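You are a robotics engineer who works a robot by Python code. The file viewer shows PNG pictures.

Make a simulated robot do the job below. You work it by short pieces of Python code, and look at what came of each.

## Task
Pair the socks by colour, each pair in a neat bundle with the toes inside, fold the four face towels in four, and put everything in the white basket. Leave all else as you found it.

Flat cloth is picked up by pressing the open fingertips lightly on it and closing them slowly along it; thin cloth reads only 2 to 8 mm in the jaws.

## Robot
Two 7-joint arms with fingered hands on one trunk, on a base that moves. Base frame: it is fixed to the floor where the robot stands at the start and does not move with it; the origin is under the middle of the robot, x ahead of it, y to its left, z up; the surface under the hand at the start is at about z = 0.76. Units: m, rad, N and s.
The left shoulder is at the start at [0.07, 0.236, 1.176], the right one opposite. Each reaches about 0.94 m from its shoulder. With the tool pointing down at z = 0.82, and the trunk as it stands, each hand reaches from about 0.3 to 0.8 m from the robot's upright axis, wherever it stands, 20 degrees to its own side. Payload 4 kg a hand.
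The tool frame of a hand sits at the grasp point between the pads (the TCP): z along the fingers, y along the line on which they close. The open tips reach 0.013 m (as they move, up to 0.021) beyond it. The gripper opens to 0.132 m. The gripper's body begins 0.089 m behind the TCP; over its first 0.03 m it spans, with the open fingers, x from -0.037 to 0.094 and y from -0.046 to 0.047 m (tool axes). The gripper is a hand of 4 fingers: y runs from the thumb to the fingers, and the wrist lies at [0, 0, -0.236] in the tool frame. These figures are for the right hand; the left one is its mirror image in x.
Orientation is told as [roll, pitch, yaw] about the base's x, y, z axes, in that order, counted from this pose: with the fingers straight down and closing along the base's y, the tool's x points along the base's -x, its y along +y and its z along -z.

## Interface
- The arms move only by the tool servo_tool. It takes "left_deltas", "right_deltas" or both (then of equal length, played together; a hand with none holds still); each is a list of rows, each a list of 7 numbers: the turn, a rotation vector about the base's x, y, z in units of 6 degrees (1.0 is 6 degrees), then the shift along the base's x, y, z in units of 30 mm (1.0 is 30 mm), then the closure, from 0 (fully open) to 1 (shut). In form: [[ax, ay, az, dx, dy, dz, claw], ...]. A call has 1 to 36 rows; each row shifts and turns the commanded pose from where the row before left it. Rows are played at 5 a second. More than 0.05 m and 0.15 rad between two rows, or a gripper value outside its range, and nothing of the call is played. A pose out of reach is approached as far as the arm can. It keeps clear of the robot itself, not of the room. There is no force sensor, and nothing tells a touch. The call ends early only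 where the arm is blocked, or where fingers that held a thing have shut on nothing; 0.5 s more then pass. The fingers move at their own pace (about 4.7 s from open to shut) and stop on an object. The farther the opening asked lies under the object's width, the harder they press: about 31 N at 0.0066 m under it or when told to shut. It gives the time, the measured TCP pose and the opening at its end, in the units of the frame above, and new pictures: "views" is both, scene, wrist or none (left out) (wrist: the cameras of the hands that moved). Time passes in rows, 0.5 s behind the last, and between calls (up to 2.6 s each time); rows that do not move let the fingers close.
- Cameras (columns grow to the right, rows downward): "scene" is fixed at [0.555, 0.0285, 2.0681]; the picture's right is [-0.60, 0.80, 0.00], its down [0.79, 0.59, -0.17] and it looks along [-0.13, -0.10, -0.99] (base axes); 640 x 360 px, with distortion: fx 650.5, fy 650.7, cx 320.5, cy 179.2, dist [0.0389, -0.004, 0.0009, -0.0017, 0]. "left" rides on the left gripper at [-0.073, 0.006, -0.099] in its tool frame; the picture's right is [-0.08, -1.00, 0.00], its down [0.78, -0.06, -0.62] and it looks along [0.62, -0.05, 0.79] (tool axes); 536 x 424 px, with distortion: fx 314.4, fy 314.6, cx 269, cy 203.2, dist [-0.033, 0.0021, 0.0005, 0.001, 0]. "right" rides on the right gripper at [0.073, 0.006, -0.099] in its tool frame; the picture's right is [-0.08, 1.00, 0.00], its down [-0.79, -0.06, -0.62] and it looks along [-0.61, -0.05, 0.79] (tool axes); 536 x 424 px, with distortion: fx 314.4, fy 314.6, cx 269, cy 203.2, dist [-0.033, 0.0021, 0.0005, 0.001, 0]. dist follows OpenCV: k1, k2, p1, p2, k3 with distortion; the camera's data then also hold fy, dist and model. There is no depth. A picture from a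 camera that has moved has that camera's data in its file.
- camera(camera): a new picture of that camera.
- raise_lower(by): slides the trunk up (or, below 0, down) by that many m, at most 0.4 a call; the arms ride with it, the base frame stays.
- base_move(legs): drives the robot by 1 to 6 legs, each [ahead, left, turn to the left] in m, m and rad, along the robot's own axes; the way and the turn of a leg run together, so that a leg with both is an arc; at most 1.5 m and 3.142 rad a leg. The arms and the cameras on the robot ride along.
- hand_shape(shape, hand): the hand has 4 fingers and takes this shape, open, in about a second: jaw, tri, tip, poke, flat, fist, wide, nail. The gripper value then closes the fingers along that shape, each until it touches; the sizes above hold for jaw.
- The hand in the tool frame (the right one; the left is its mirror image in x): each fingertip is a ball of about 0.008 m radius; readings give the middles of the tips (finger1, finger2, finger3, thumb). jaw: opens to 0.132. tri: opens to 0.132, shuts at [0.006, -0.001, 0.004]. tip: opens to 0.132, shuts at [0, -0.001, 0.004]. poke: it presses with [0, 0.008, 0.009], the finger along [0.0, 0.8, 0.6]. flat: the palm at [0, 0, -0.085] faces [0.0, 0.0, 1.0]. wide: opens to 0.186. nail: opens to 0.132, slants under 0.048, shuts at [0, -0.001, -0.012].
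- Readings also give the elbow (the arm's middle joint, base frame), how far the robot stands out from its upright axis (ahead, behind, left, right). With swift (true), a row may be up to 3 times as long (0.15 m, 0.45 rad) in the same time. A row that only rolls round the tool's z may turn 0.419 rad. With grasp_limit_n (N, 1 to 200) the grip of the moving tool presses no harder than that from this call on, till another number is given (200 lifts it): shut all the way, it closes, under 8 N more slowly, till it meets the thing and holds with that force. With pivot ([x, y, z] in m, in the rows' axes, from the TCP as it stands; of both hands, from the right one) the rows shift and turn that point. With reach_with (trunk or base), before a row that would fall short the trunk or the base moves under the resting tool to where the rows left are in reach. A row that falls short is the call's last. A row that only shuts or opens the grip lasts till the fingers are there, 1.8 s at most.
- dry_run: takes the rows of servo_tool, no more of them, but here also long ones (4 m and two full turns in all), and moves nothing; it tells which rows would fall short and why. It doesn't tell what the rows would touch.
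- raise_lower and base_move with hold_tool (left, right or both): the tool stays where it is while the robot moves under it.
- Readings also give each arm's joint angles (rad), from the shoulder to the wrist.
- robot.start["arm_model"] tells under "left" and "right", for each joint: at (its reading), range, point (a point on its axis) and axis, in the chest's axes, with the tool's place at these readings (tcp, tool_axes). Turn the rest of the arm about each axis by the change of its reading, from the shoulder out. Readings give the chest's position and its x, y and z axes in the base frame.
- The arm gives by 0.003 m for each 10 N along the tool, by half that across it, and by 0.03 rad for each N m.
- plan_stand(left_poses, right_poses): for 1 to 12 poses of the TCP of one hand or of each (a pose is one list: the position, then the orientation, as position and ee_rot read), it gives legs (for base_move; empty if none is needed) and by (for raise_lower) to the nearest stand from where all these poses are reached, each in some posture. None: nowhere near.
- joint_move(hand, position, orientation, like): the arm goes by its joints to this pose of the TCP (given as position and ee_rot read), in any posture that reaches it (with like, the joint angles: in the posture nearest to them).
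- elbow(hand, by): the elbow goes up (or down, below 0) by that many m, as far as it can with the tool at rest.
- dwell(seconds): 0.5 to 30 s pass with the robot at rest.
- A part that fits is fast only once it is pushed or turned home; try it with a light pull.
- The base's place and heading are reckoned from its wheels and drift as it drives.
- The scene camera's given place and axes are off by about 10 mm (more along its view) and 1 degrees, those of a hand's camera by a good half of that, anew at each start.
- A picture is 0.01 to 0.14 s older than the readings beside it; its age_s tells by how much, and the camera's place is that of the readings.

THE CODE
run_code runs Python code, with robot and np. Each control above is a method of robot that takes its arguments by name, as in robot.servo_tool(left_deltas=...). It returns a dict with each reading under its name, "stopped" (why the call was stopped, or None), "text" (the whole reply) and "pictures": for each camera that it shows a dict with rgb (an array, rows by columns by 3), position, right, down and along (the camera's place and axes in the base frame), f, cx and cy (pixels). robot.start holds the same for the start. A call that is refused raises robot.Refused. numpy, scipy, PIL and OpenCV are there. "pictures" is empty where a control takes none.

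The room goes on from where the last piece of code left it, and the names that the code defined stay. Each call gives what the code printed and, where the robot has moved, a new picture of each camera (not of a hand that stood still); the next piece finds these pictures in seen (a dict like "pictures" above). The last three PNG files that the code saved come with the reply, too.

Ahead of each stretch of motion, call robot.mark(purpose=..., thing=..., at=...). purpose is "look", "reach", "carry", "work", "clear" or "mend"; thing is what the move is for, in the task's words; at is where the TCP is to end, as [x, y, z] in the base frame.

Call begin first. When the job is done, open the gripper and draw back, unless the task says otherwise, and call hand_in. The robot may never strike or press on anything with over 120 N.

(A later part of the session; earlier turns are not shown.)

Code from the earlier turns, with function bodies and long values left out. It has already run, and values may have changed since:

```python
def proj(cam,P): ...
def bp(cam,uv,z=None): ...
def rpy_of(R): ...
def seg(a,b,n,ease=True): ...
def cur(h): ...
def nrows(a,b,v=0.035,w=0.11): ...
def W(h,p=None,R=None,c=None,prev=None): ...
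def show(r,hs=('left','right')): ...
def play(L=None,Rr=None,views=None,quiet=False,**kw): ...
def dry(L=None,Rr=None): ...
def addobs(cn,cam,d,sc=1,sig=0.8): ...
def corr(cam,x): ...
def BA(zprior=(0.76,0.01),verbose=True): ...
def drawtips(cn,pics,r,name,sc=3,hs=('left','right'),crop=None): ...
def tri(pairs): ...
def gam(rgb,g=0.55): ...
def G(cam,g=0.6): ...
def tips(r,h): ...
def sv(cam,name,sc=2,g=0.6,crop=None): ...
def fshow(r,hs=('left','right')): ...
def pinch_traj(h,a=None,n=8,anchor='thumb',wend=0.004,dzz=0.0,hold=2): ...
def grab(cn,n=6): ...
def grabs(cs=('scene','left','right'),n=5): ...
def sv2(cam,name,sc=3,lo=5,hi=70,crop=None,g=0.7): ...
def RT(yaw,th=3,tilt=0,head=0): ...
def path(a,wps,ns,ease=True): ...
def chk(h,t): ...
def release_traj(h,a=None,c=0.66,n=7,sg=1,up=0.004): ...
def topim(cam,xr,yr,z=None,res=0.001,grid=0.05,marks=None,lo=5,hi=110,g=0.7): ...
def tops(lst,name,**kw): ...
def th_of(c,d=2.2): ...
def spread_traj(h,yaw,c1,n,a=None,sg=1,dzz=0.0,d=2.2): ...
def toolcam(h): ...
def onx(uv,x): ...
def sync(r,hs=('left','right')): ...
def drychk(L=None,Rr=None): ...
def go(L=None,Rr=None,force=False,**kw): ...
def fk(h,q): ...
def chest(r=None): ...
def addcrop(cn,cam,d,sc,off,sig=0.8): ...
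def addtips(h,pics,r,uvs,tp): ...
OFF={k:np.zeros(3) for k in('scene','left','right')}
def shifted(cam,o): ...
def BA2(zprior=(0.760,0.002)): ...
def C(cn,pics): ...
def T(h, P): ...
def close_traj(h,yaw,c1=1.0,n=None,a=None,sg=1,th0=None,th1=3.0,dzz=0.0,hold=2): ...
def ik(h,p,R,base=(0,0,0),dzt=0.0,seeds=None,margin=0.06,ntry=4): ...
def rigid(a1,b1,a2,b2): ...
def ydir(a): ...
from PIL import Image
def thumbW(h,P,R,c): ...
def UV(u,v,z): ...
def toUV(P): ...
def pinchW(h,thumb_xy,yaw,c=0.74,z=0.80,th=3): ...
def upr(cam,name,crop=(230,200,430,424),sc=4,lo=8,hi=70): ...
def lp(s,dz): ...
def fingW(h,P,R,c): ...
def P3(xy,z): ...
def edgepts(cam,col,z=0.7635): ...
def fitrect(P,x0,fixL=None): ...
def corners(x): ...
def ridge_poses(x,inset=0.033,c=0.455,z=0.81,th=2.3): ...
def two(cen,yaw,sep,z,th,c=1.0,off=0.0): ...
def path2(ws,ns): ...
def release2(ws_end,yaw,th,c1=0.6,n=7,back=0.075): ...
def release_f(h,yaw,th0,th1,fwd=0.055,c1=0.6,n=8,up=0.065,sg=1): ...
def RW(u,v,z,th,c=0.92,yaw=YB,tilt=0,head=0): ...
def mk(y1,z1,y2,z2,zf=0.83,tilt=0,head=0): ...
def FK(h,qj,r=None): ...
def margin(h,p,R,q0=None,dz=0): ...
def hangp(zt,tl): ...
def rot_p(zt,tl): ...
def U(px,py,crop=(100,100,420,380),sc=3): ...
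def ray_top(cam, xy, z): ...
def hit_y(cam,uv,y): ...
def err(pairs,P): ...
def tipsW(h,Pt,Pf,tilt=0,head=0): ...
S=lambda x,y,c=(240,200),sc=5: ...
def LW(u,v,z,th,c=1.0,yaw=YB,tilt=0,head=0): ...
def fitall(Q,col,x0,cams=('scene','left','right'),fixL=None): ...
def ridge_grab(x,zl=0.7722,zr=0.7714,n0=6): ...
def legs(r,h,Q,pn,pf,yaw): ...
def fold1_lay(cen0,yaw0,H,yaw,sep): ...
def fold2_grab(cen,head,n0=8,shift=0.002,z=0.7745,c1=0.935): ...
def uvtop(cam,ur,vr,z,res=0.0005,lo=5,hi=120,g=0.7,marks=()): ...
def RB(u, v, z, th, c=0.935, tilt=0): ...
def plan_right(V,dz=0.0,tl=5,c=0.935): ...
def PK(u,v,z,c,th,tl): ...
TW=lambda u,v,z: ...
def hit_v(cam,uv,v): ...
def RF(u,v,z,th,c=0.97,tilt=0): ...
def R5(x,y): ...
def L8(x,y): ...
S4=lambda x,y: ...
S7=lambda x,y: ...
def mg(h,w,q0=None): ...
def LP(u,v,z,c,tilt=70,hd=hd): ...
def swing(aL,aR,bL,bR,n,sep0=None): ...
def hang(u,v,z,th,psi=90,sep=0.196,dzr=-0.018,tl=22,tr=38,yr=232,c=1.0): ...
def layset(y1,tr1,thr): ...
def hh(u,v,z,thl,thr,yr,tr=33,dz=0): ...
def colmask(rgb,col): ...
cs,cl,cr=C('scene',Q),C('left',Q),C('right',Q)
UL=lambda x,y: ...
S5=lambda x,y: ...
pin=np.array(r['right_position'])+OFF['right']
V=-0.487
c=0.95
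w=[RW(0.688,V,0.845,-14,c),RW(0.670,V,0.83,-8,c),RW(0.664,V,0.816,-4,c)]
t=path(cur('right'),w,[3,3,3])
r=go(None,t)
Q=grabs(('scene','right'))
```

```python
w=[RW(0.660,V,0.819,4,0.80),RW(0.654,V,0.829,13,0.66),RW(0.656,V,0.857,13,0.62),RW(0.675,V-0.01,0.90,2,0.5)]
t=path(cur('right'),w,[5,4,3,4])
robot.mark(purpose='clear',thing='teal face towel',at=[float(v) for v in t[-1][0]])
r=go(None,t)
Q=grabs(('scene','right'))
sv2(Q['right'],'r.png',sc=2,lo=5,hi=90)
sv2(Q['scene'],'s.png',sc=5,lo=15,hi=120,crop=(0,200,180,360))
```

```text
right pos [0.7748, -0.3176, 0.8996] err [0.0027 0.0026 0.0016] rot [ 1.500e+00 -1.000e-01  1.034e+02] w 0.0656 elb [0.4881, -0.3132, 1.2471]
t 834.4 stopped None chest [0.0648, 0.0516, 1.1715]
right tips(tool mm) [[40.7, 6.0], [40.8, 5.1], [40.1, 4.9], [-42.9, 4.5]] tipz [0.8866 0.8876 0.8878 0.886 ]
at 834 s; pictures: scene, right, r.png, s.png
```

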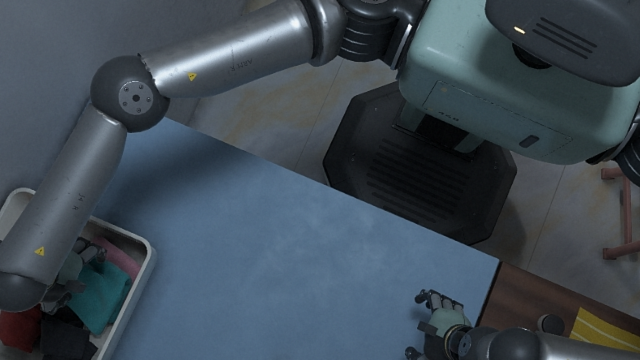

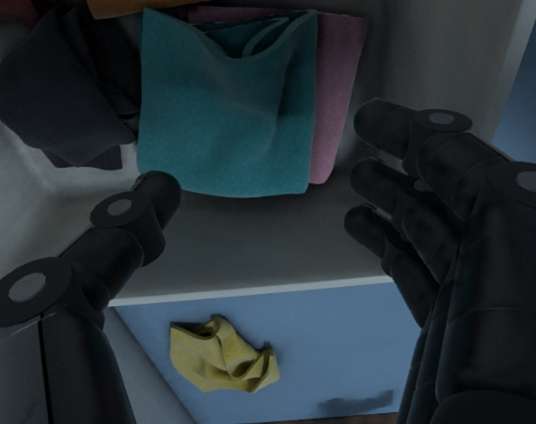

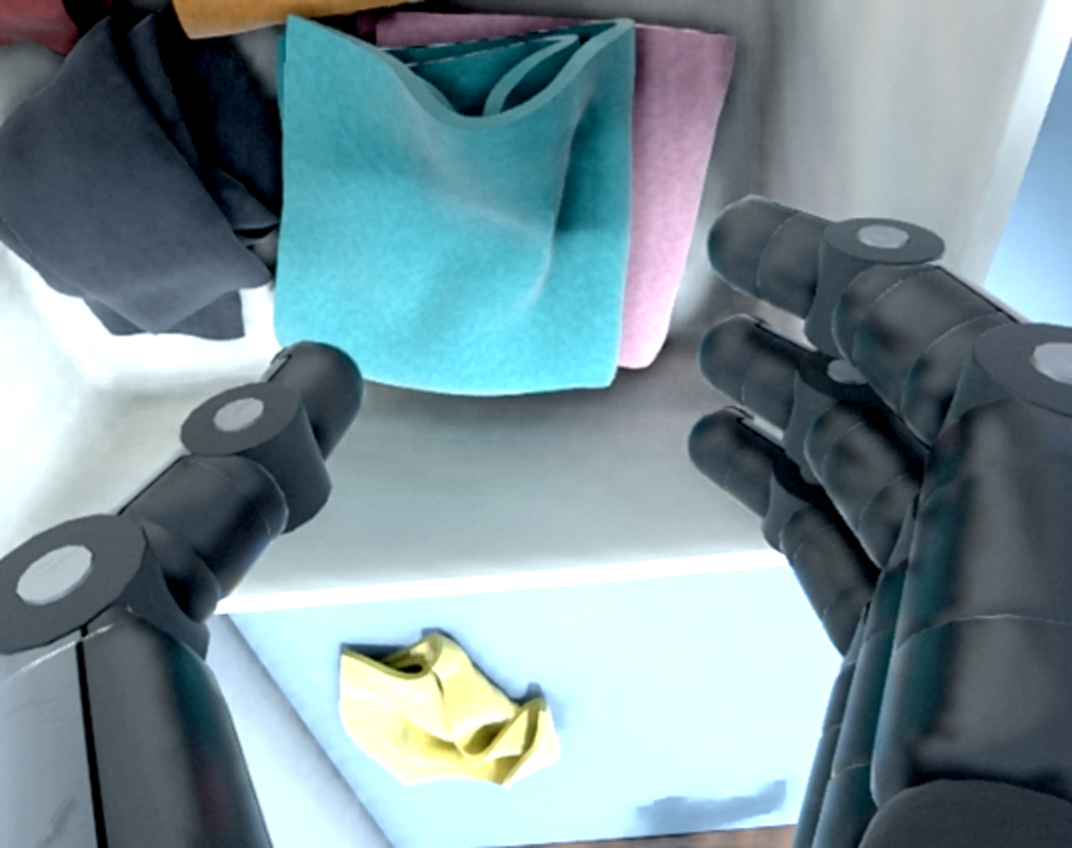

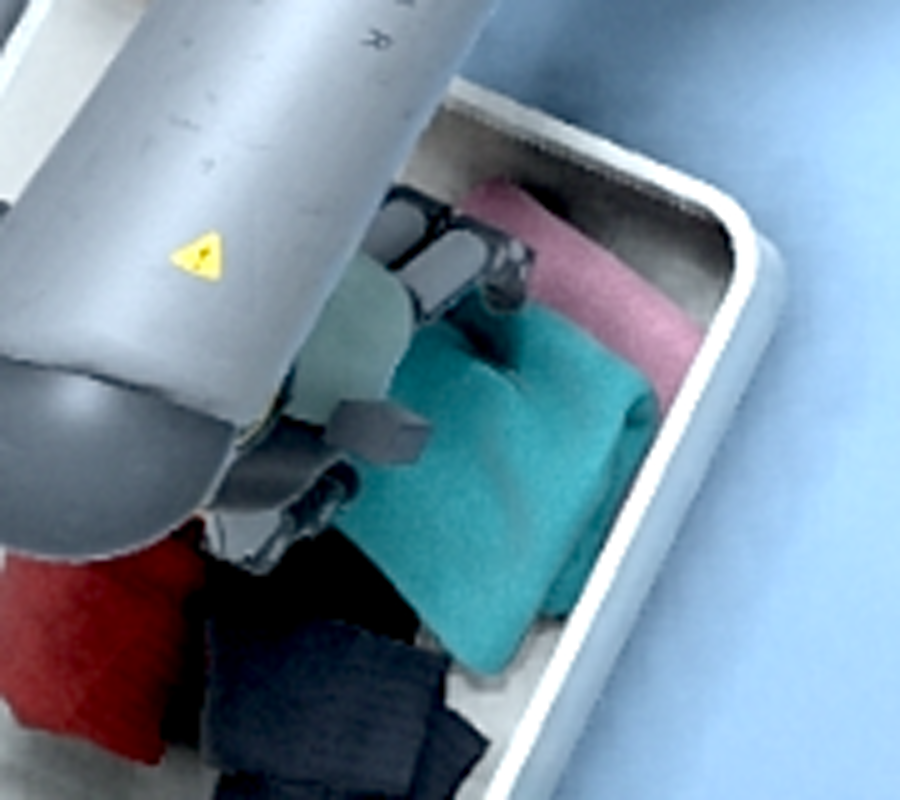

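```python
Q=grabs(('scene','right'),n=10)
cs,cr=C('scene',Q),C('right',Q)
sv2(Q['right'],'r.png',sc=4,lo=8,hi=80,crop=(110,0,390,220))
Image.fromarray(np.hstack([uvtop(c_,(0.58,0.80),(-0.60,-0.39),0.803,res=0.00035,lo=10,hi=110) for c_ in (cs,cr)])).save('t.png')
S5=lambda x,y:(x/5-0.5,200+y/5-0.5)
for nm,prs in (('top tube corner',[(cr,(276/2,340/2)),(cs,S5(490,676))]),('fold left',[(cr,(612/2,386/2)),(cs,S5(650,385))])):
    P=tri(prs); print(nm,toUV(P).round(4),P[2].round(4),[np.round(proj(c_,P)-np.array(p),1) for c_,p in prs])
print(toUV(bp(cs,[S5(555,617)],0.785)[0]))
```

```text
top tube corner [ 0.7767 -0.4479] 0.7891 [array([2.7, 0.2]), array([-0.8,  0.7])]
fold left [ 0.6525 -0.4339] 0.8175 [array([ 1.6, -0.5]), array([-0.2,  0.6])]
[ 0.746523  -0.4359371]
at 834 s; pictures: r.png, t.png
```

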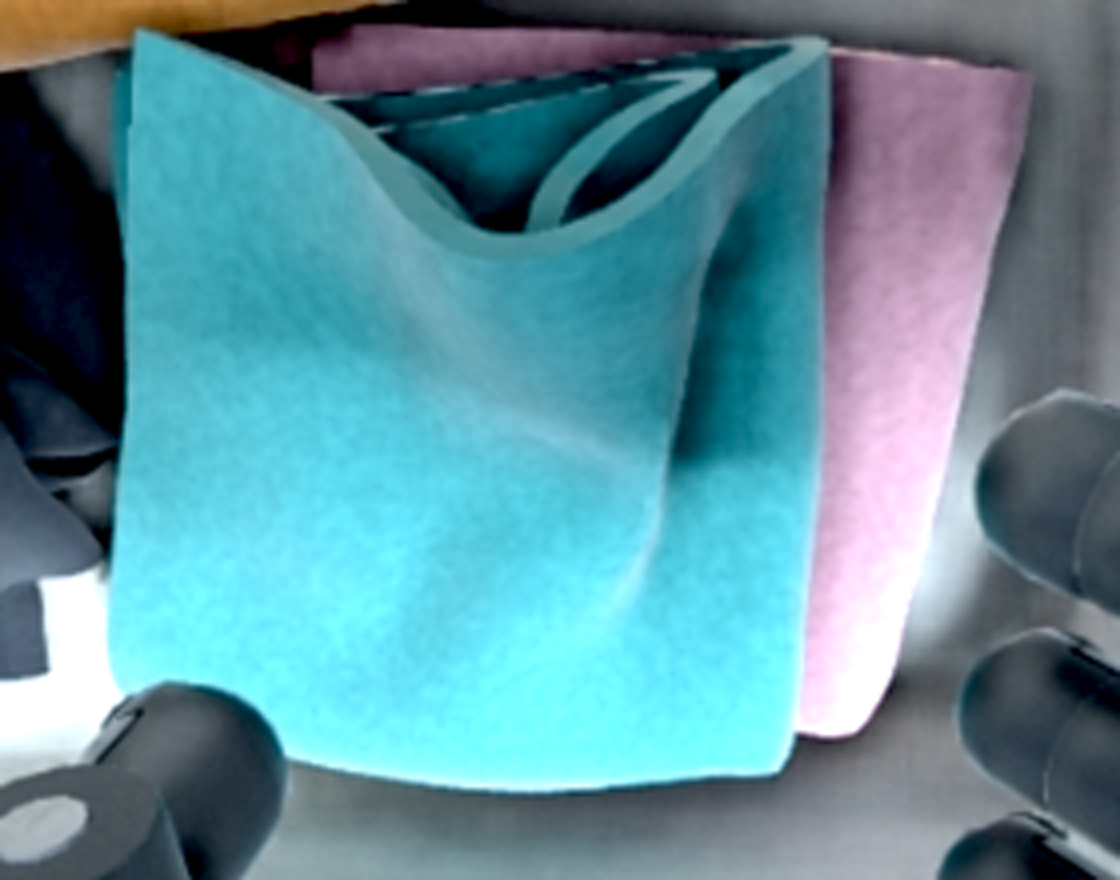

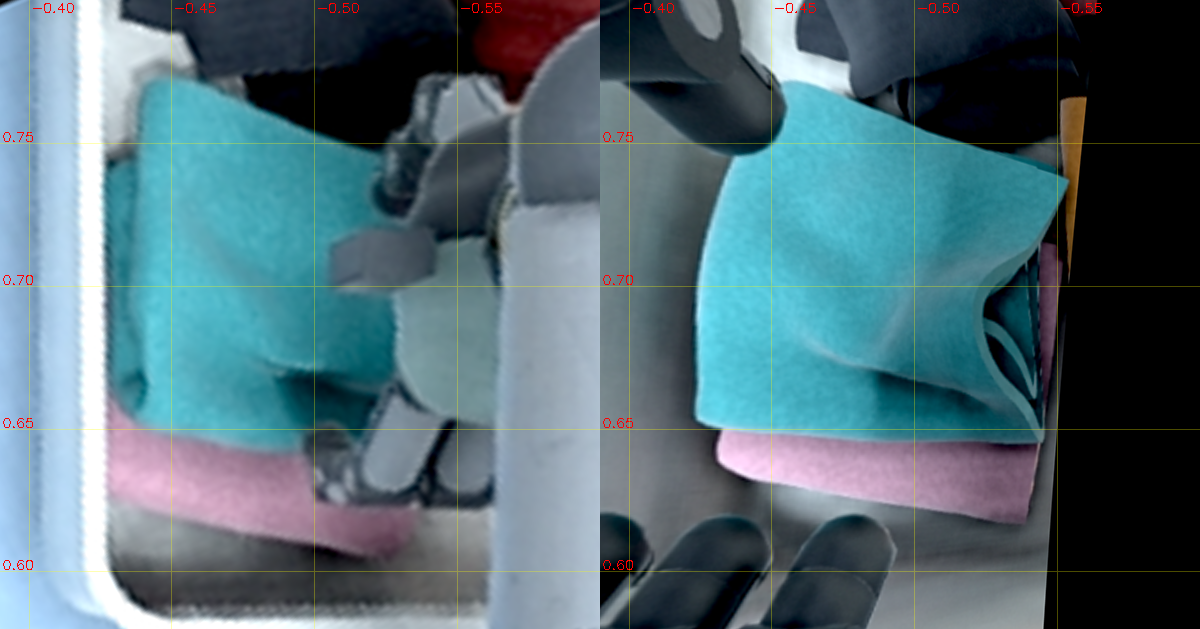

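```python
def FW(u,v,z,th=-12,c=0.55,yaw=103.5): return fingW('right',UV(u,v,z),RT(yaw,th),c)
w=[FW(0.70,-0.472,0.845),FW(0.698,-0.472,0.8155),FW(0.672,-0.468,0.8155)]
t=path(cur('right'),w[:2],[4,4])+[w[1]]+seg(w[1],w[2],5)
robot.mark(purpose='mend',thing='teal face towel, top half',at=[float(v) for v in t[-1][0]])
r=go(None,t)
Q=grabs(('scene','right'))
sv2(Q['right'],'r.png',sc=2,lo=5,hi=90)
sv2(Q['scene'],'s.png',sc=5,lo=15,hi=120,crop=(0,200,180,360))
```

```text
right pos [0.8003, -0.282, 0.8276] err [0.003  0.0028 0.0012] rot [-1.250e+01 -1.000e-01  1.036e+02] w 0.0595 elb [0.4621, -0.367, 1.21]
t 838.2 stopped None chest [0.0646, 0.0515, 1.1715]
right tips(tool mm) [[37.2, 4.8], [38.3, 5.3], [37.8, 5.6], [-39.2, 2.6]] tipz [0.8068 0.8061 0.806  0.8255]
at 838 s; pictures: scene, right, r.png, s.png
```

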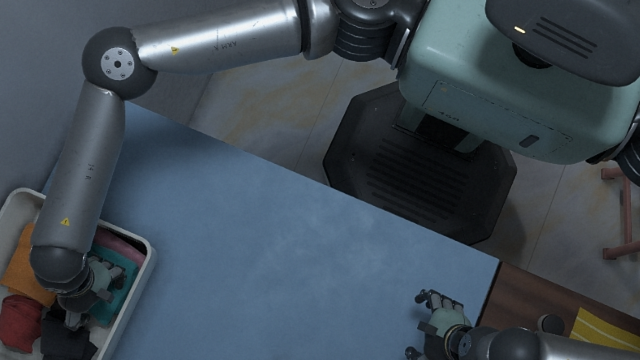

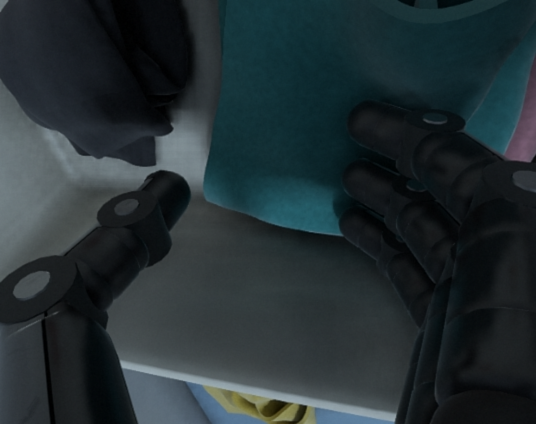

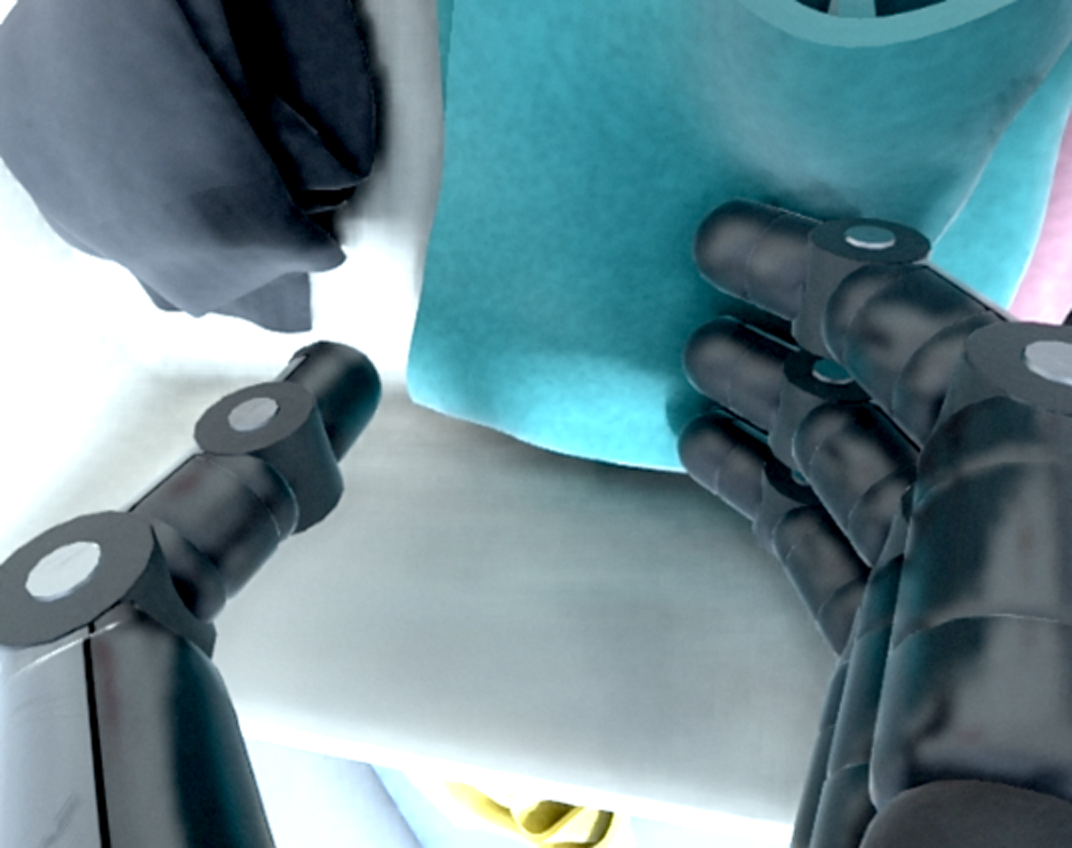

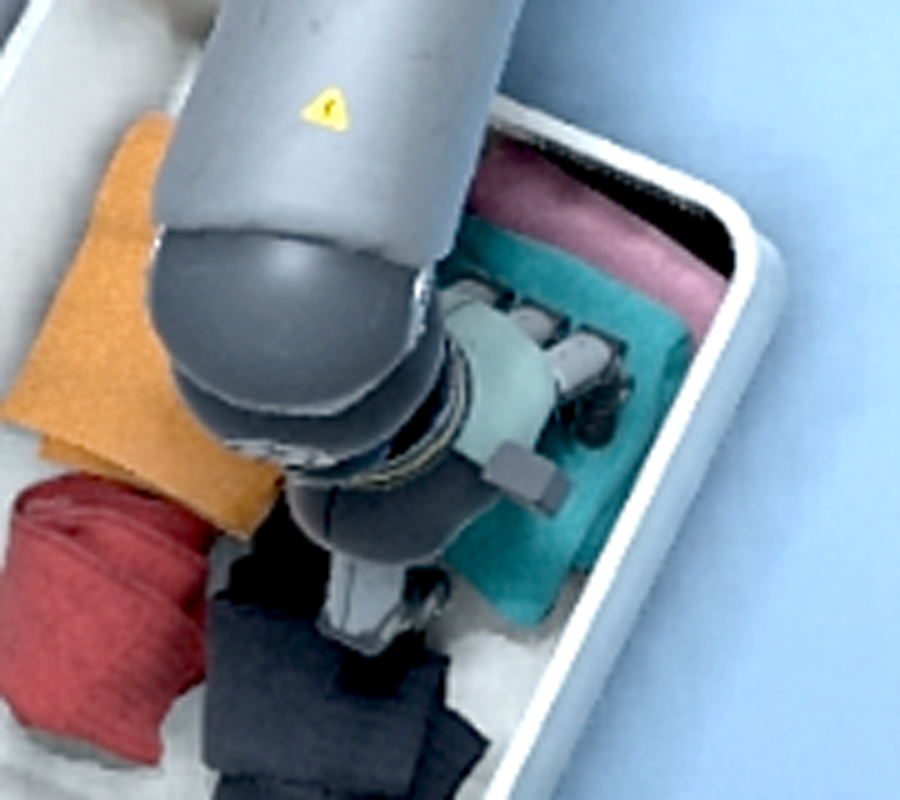

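```python
w=FW(0.654,-0.465,0.8165,th=-9)
t=seg(cur('right'),w,5)
r=go(None,t)
Q=grabs(('scene','right'))
sv2(Q['right'],'r.png',sc=2,lo=5,hi=90)
sv2(Q['scene'],'s.png',sc=5,lo=15,hi=120,crop=(0,200,180,360))
```

```text
right pos [0.7823, -0.2832, 0.827] err [0.0026 0.0028 0.0015] rot [ -9.8  -0.2 103.6] w 0.0595 elb [0.46, -0.37, 1.2122]
t 839.5 stopped None chest [0.0646, 0.0515, 1.1715]
right tips(tool mm) [[37.2, 4.8], [38.3, 5.3], [37.8, 5.6], [-39.2, 2.6]] tipz [0.8078 0.8073 0.8071 0.8231]
at 840 s; pictures: scene, right, r.png, s.png
```

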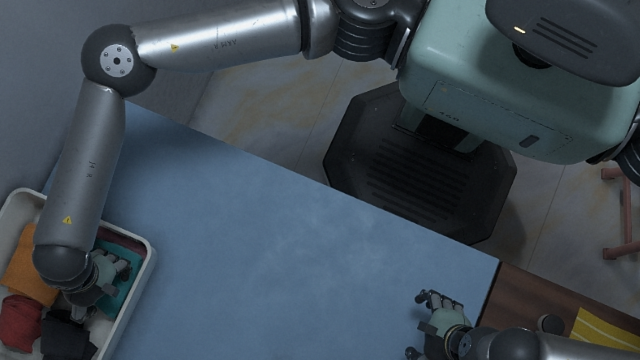

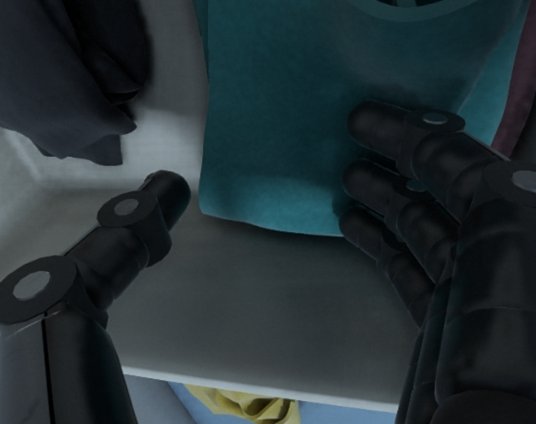

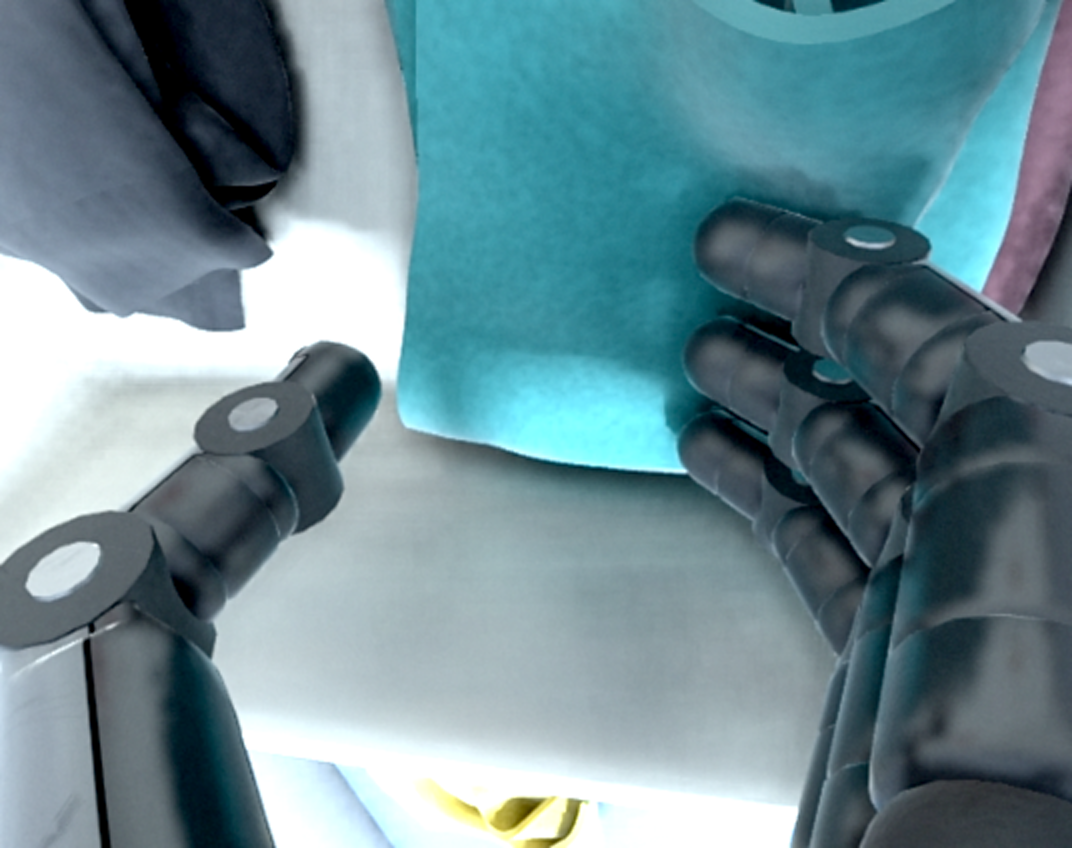

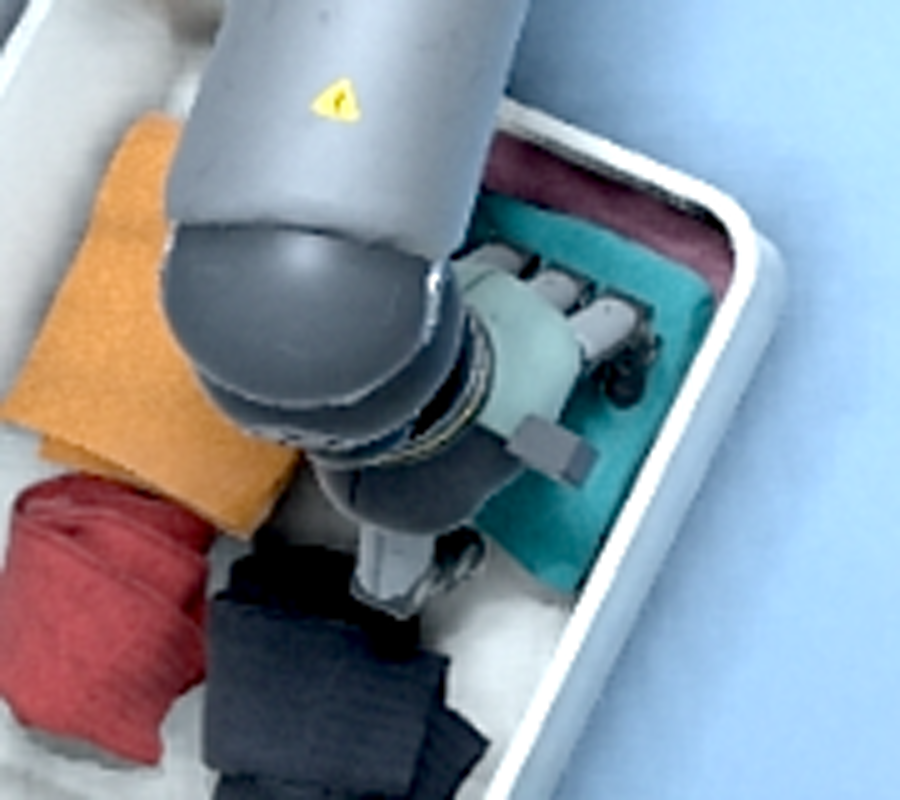

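```python
w=[FW(0.672,-0.467,0.8165,th=-9),FW(0.672,-0.470,0.85,th=-7),RW(0.68,-0.515,0.905,0,0.4)]
t=seg(cur('right'),w[0],4)+path(w[0],w[1:],[3,4])
r=go(None,t)
Q=grabs(('scene','right'),n=8)
cs,cr=C('scene',Q),C('right',Q)
sv2(Q['right'],'r.png',sc=3,lo=8,hi=80,crop=(80,0,440,280))
sv2(Q['scene'],'s.png',sc=5,lo=15,hi=120,crop=(0,200,180,360))
Image.fromarray(np.hstack([uvtop(c_,(0.56,0.80),(-0.60,-0.39),0.803,res=0.00035,lo=10,hi=110) for c_ in (cs,cr)])).save('t.png')
```

```text
right pos [0.7851, -0.3329, 0.9048] err [0.0039 0.0036 0.0018] rot [ -0.9  -0.3 103.7] w 0.0768 elb [0.4859, -0.3191, 1.243]
t 842.2 stopped None chest [0.0649, 0.0517, 1.1715]
right tips(tool mm) [[46.6, 5.1], [47.2, 4.6], [47.2, 4.6], [-47.9, 2.6]] tipz [0.8908 0.8914 0.8916 0.895 ]
at 842 s; pictures: scene, right, r.png, s.png, t.png
```

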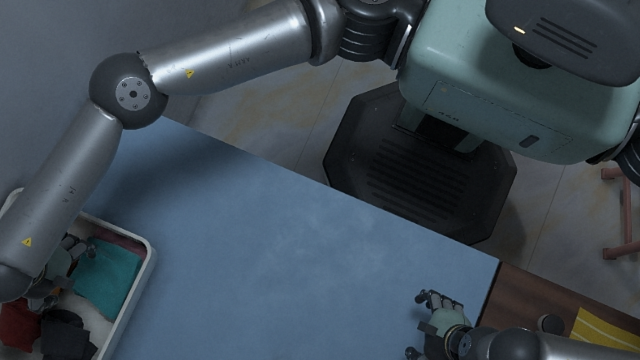

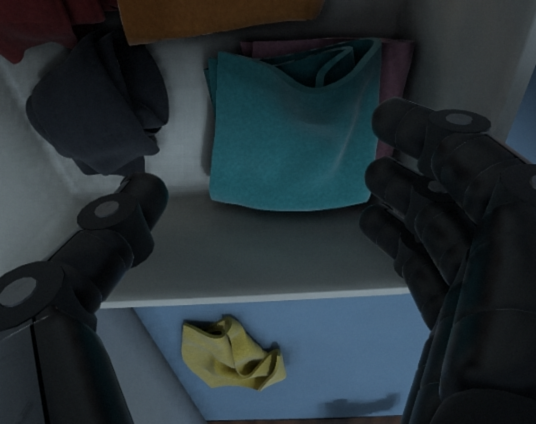

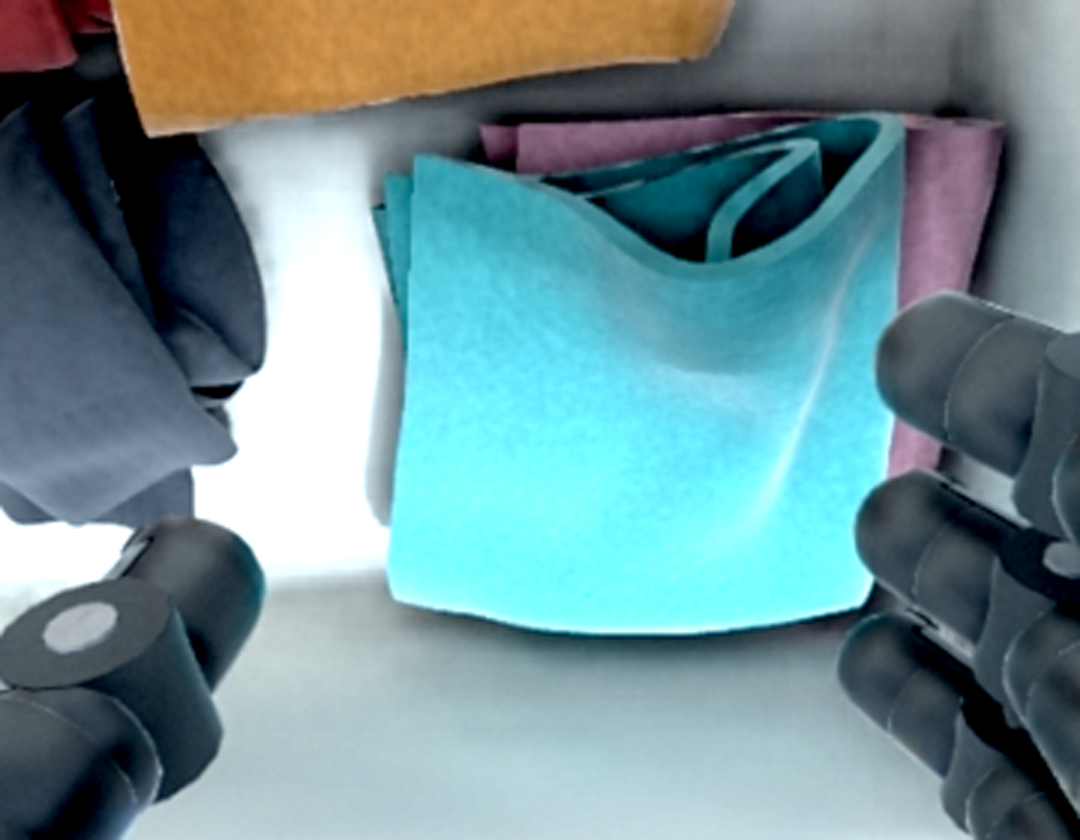

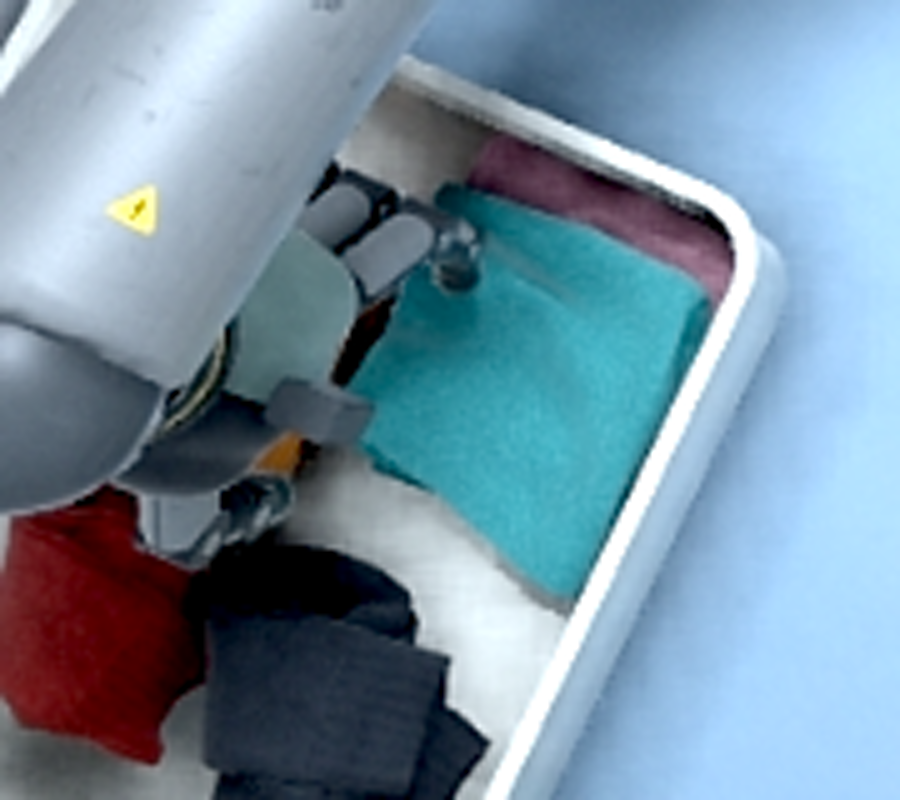

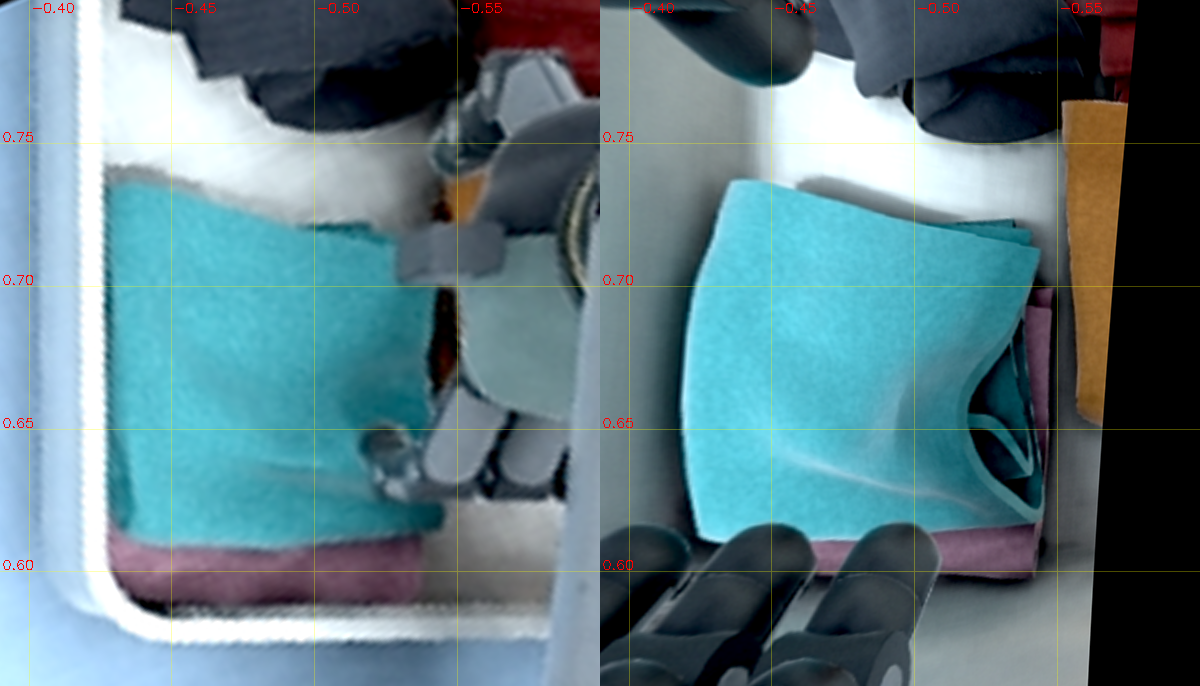

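```python
g0=tipsW('right',UV(0.688,-0.512,0.8055),UV(0.630,-0.512,0.812))
g1=tipsW('right',UV(0.712,-0.512,0.803),UV(0.630,-0.512,0.812))
up=np.array([0,0,1.])
t=path(cur('right'),[(g0[0]+up*0.035,g0[1],g0[2]),g0],[5,5])+[g0]+seg(g0,g1,6,False)+[g1]
t+=path(g1,[(g1[0]+up*0.035,g1[1],g1[2]),RW(0.68,-0.515,0.905,0,0.4)],[3,4])
robot.mark(purpose='mend',thing='teal face towel, top half',at=[float(v) for v in g1[0]])
r=go(None,t)
Q=grabs(('scene','right'),n=8)
cs,cr=C('scene',Q),C('right',Q)
sv2(Q['right'],'r.png',sc=3,lo=8,hi=80,crop=(80,0,440,280))
Image.fromarray(np.hstack([uvtop(c_,(0.56,0.80),(-0.60,-0.39),0.80,res=0.00035,lo=10,hi=110) for c_ in (cs,cr)])).save('t.png')
```

```text
DRY: right hand would fall short: row 21 (row 21: joint 3 at its end (1 is at the shoulder); short by 0.007 m and 0.0 rad; another posture of the arm reaches the last pose; with reach_with the robot looks for a place from which the rows are in reach)
right fingertips at the last pose, as now bent (base frame): [[0.743, -0.367, 0.899], [0.738, -0.344, 0.899], [0.733, -0.322, 0.899], [0.83, -0.322, 0.903]]
Traceback (most recent call last):
  File "code291", line 7, in <module>
    r=go(None,t)
  File "code31", line 22, in go
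    if not drychk(L,Rr) and not force: raise Exception('not in reach; nothing moved')
                                       ^^^^^^^^^^^^^^^^^^^^^^^^^^^^^^^^^^^^^^^^^^^^^^
Exception: not in reach; nothing moved
at 842 s; pictures: scene
```

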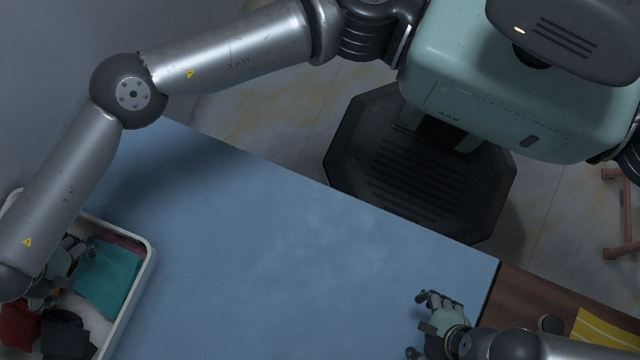

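```python
t=path(cur('right'),[(g0[0]+up*0.035,RT(103.5,3),g0[2]),g0],[5,5])+[g0]+seg(g0,g1,6,False)+[g1]
t+=path(g1,[(g1[0]+up*0.035,RT(103.5,1),g1[2]),RW(0.68,-0.505,0.905,0,0.4)],[4,4])
r=go(None,t)
Q=grabs(('scene','right'),n=8)
cs,cr=C('scene',Q),C('right',Q)
sv2(Q['right'],'r.png',sc=3,lo=8,hi=80,crop=(80,0,440,280))
Image.fromarray(np.hstack([uvtop(c_,(0.56,0.80),(-0.60,-0.39),0.80,res=0.00035,lo=10,hi=110) for c_ in (cs,cr)])).save('t.png')
```

```text
right pos [0.7816, -0.3245, 0.9049] err [0.0028 0.0023 0.0019] rot [ -0.9  -0.2 103.2] w 0.0768 elb [0.4851, -0.3239, 1.2382]
t 847.9 stopped None chest [0.0646, 0.0514, 1.1719]
right tips(tool mm) [[46.6, 5.1], [47.2, 4.6], [47.2, 4.6], [-48.5, 3.5]] tipz [0.891  0.8915 0.8916 0.8942]
at 848 s; pictures: scene, right, r.png, t.png
```

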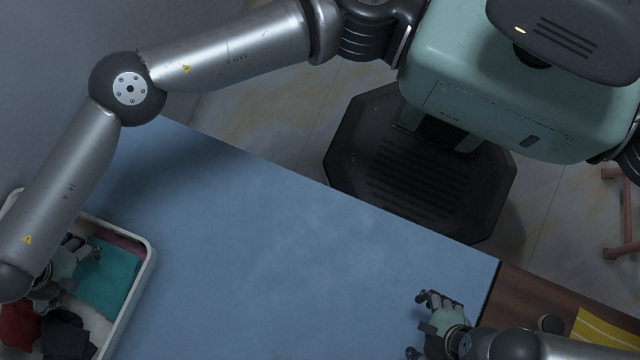

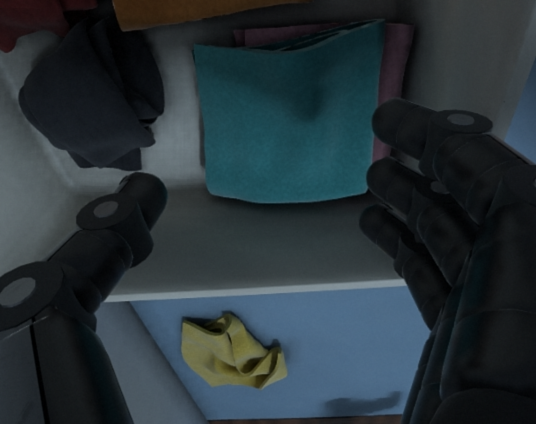

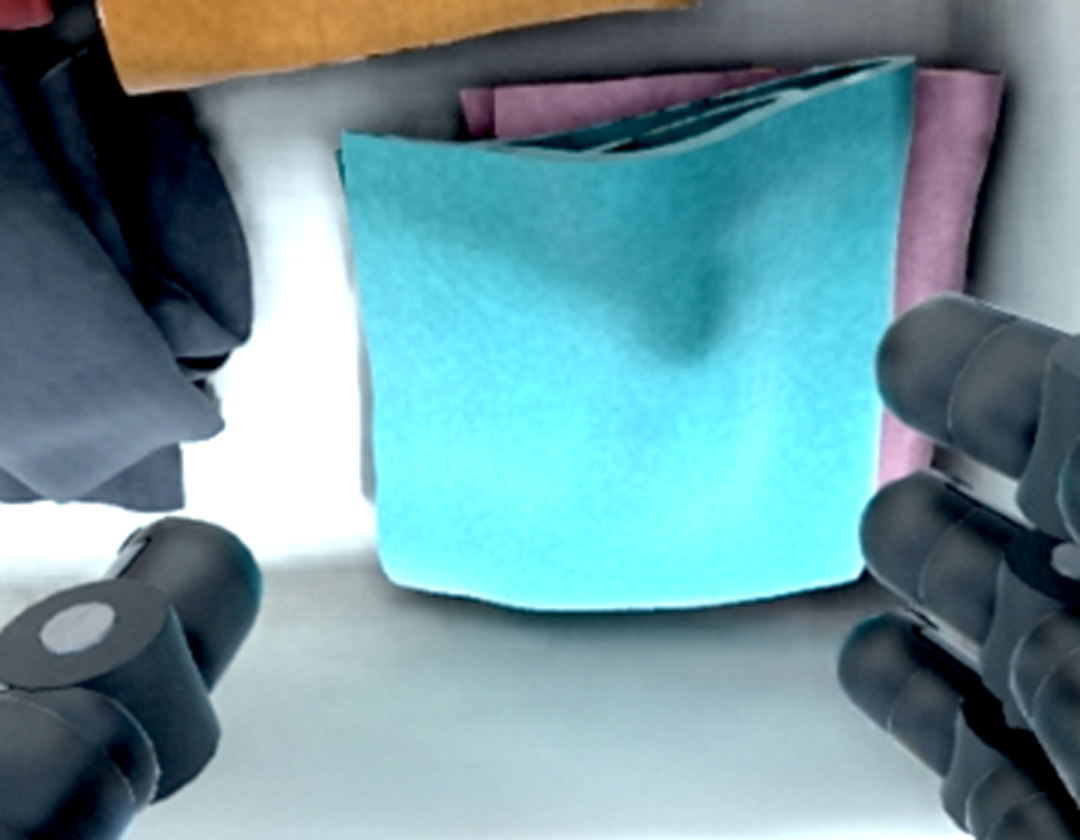

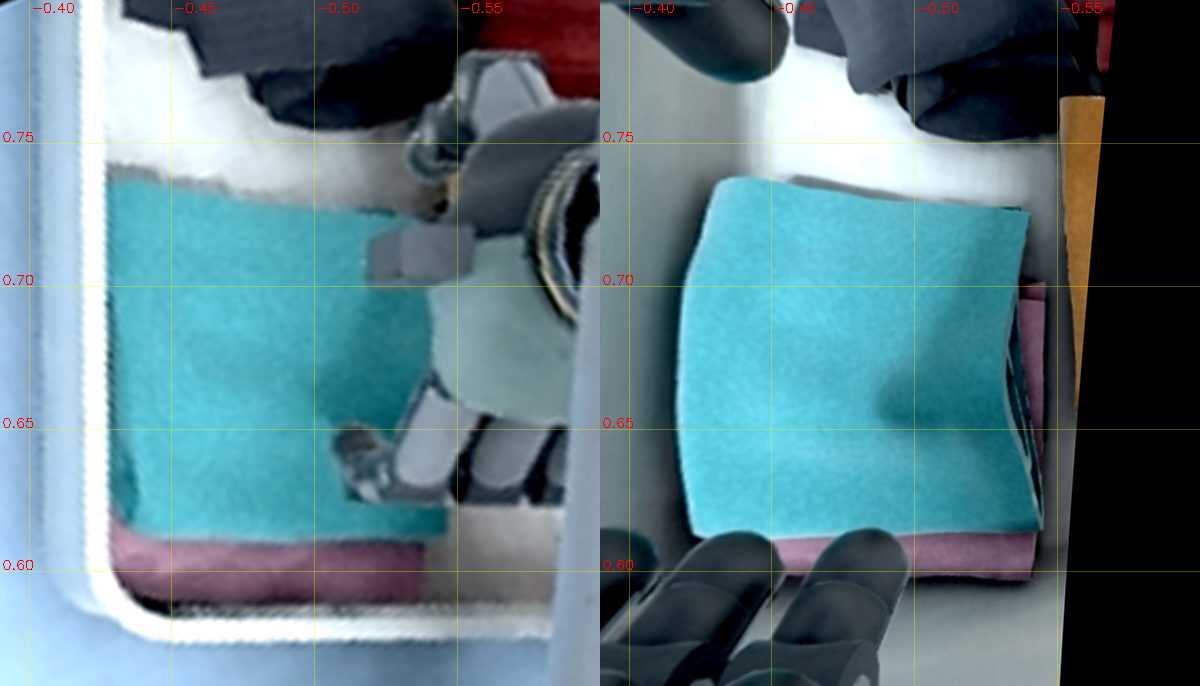

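```python
w=[RW(0.68,-0.38,0.945,0,0.42,yaw=80),RW(0.70,-0.11,0.93,0,0.35,yaw=15)]
t=path(cur('right'),w,[5,10])
robot.mark(purpose='reach',thing='yellow face towel',at=[float(x) for x in w[-1][0]])
r=go(None,t)
Q=grabs(n=8); QY1=Q
sv2(Q['right'],'r.png',sc=3,lo=5,hi=130,crop=(80,0,460,330))
upr(Q['left'],'l.png',crop=(380,130,536,330),sc=5,lo=5,hi=130)
Image.fromarray(uvtop(C('right',Q),(0.64,0.90),(-0.25,0.08),0.775,res=0.0003,hi=130)).save('t.png')
```

```text
right pos [0.7088, 0.0649, 0.9297] err [0.0027 0.003  0.0017] rot [-0.9  0.2 15.1] w 0.0836 elb [0.51, -0.144, 1.294]
t 851.8 stopped None chest [0.0645, 0.0533, 1.171]
right tips(tool mm) [[50.8, 5.6], [51.1, 5.4], [50.5, 5.2], [-51.6, 4.4]] tipz [0.9154 0.9155 0.9156 0.9181]
at 852 s; pictures: scene, right, r.png, l.png, t.png
```

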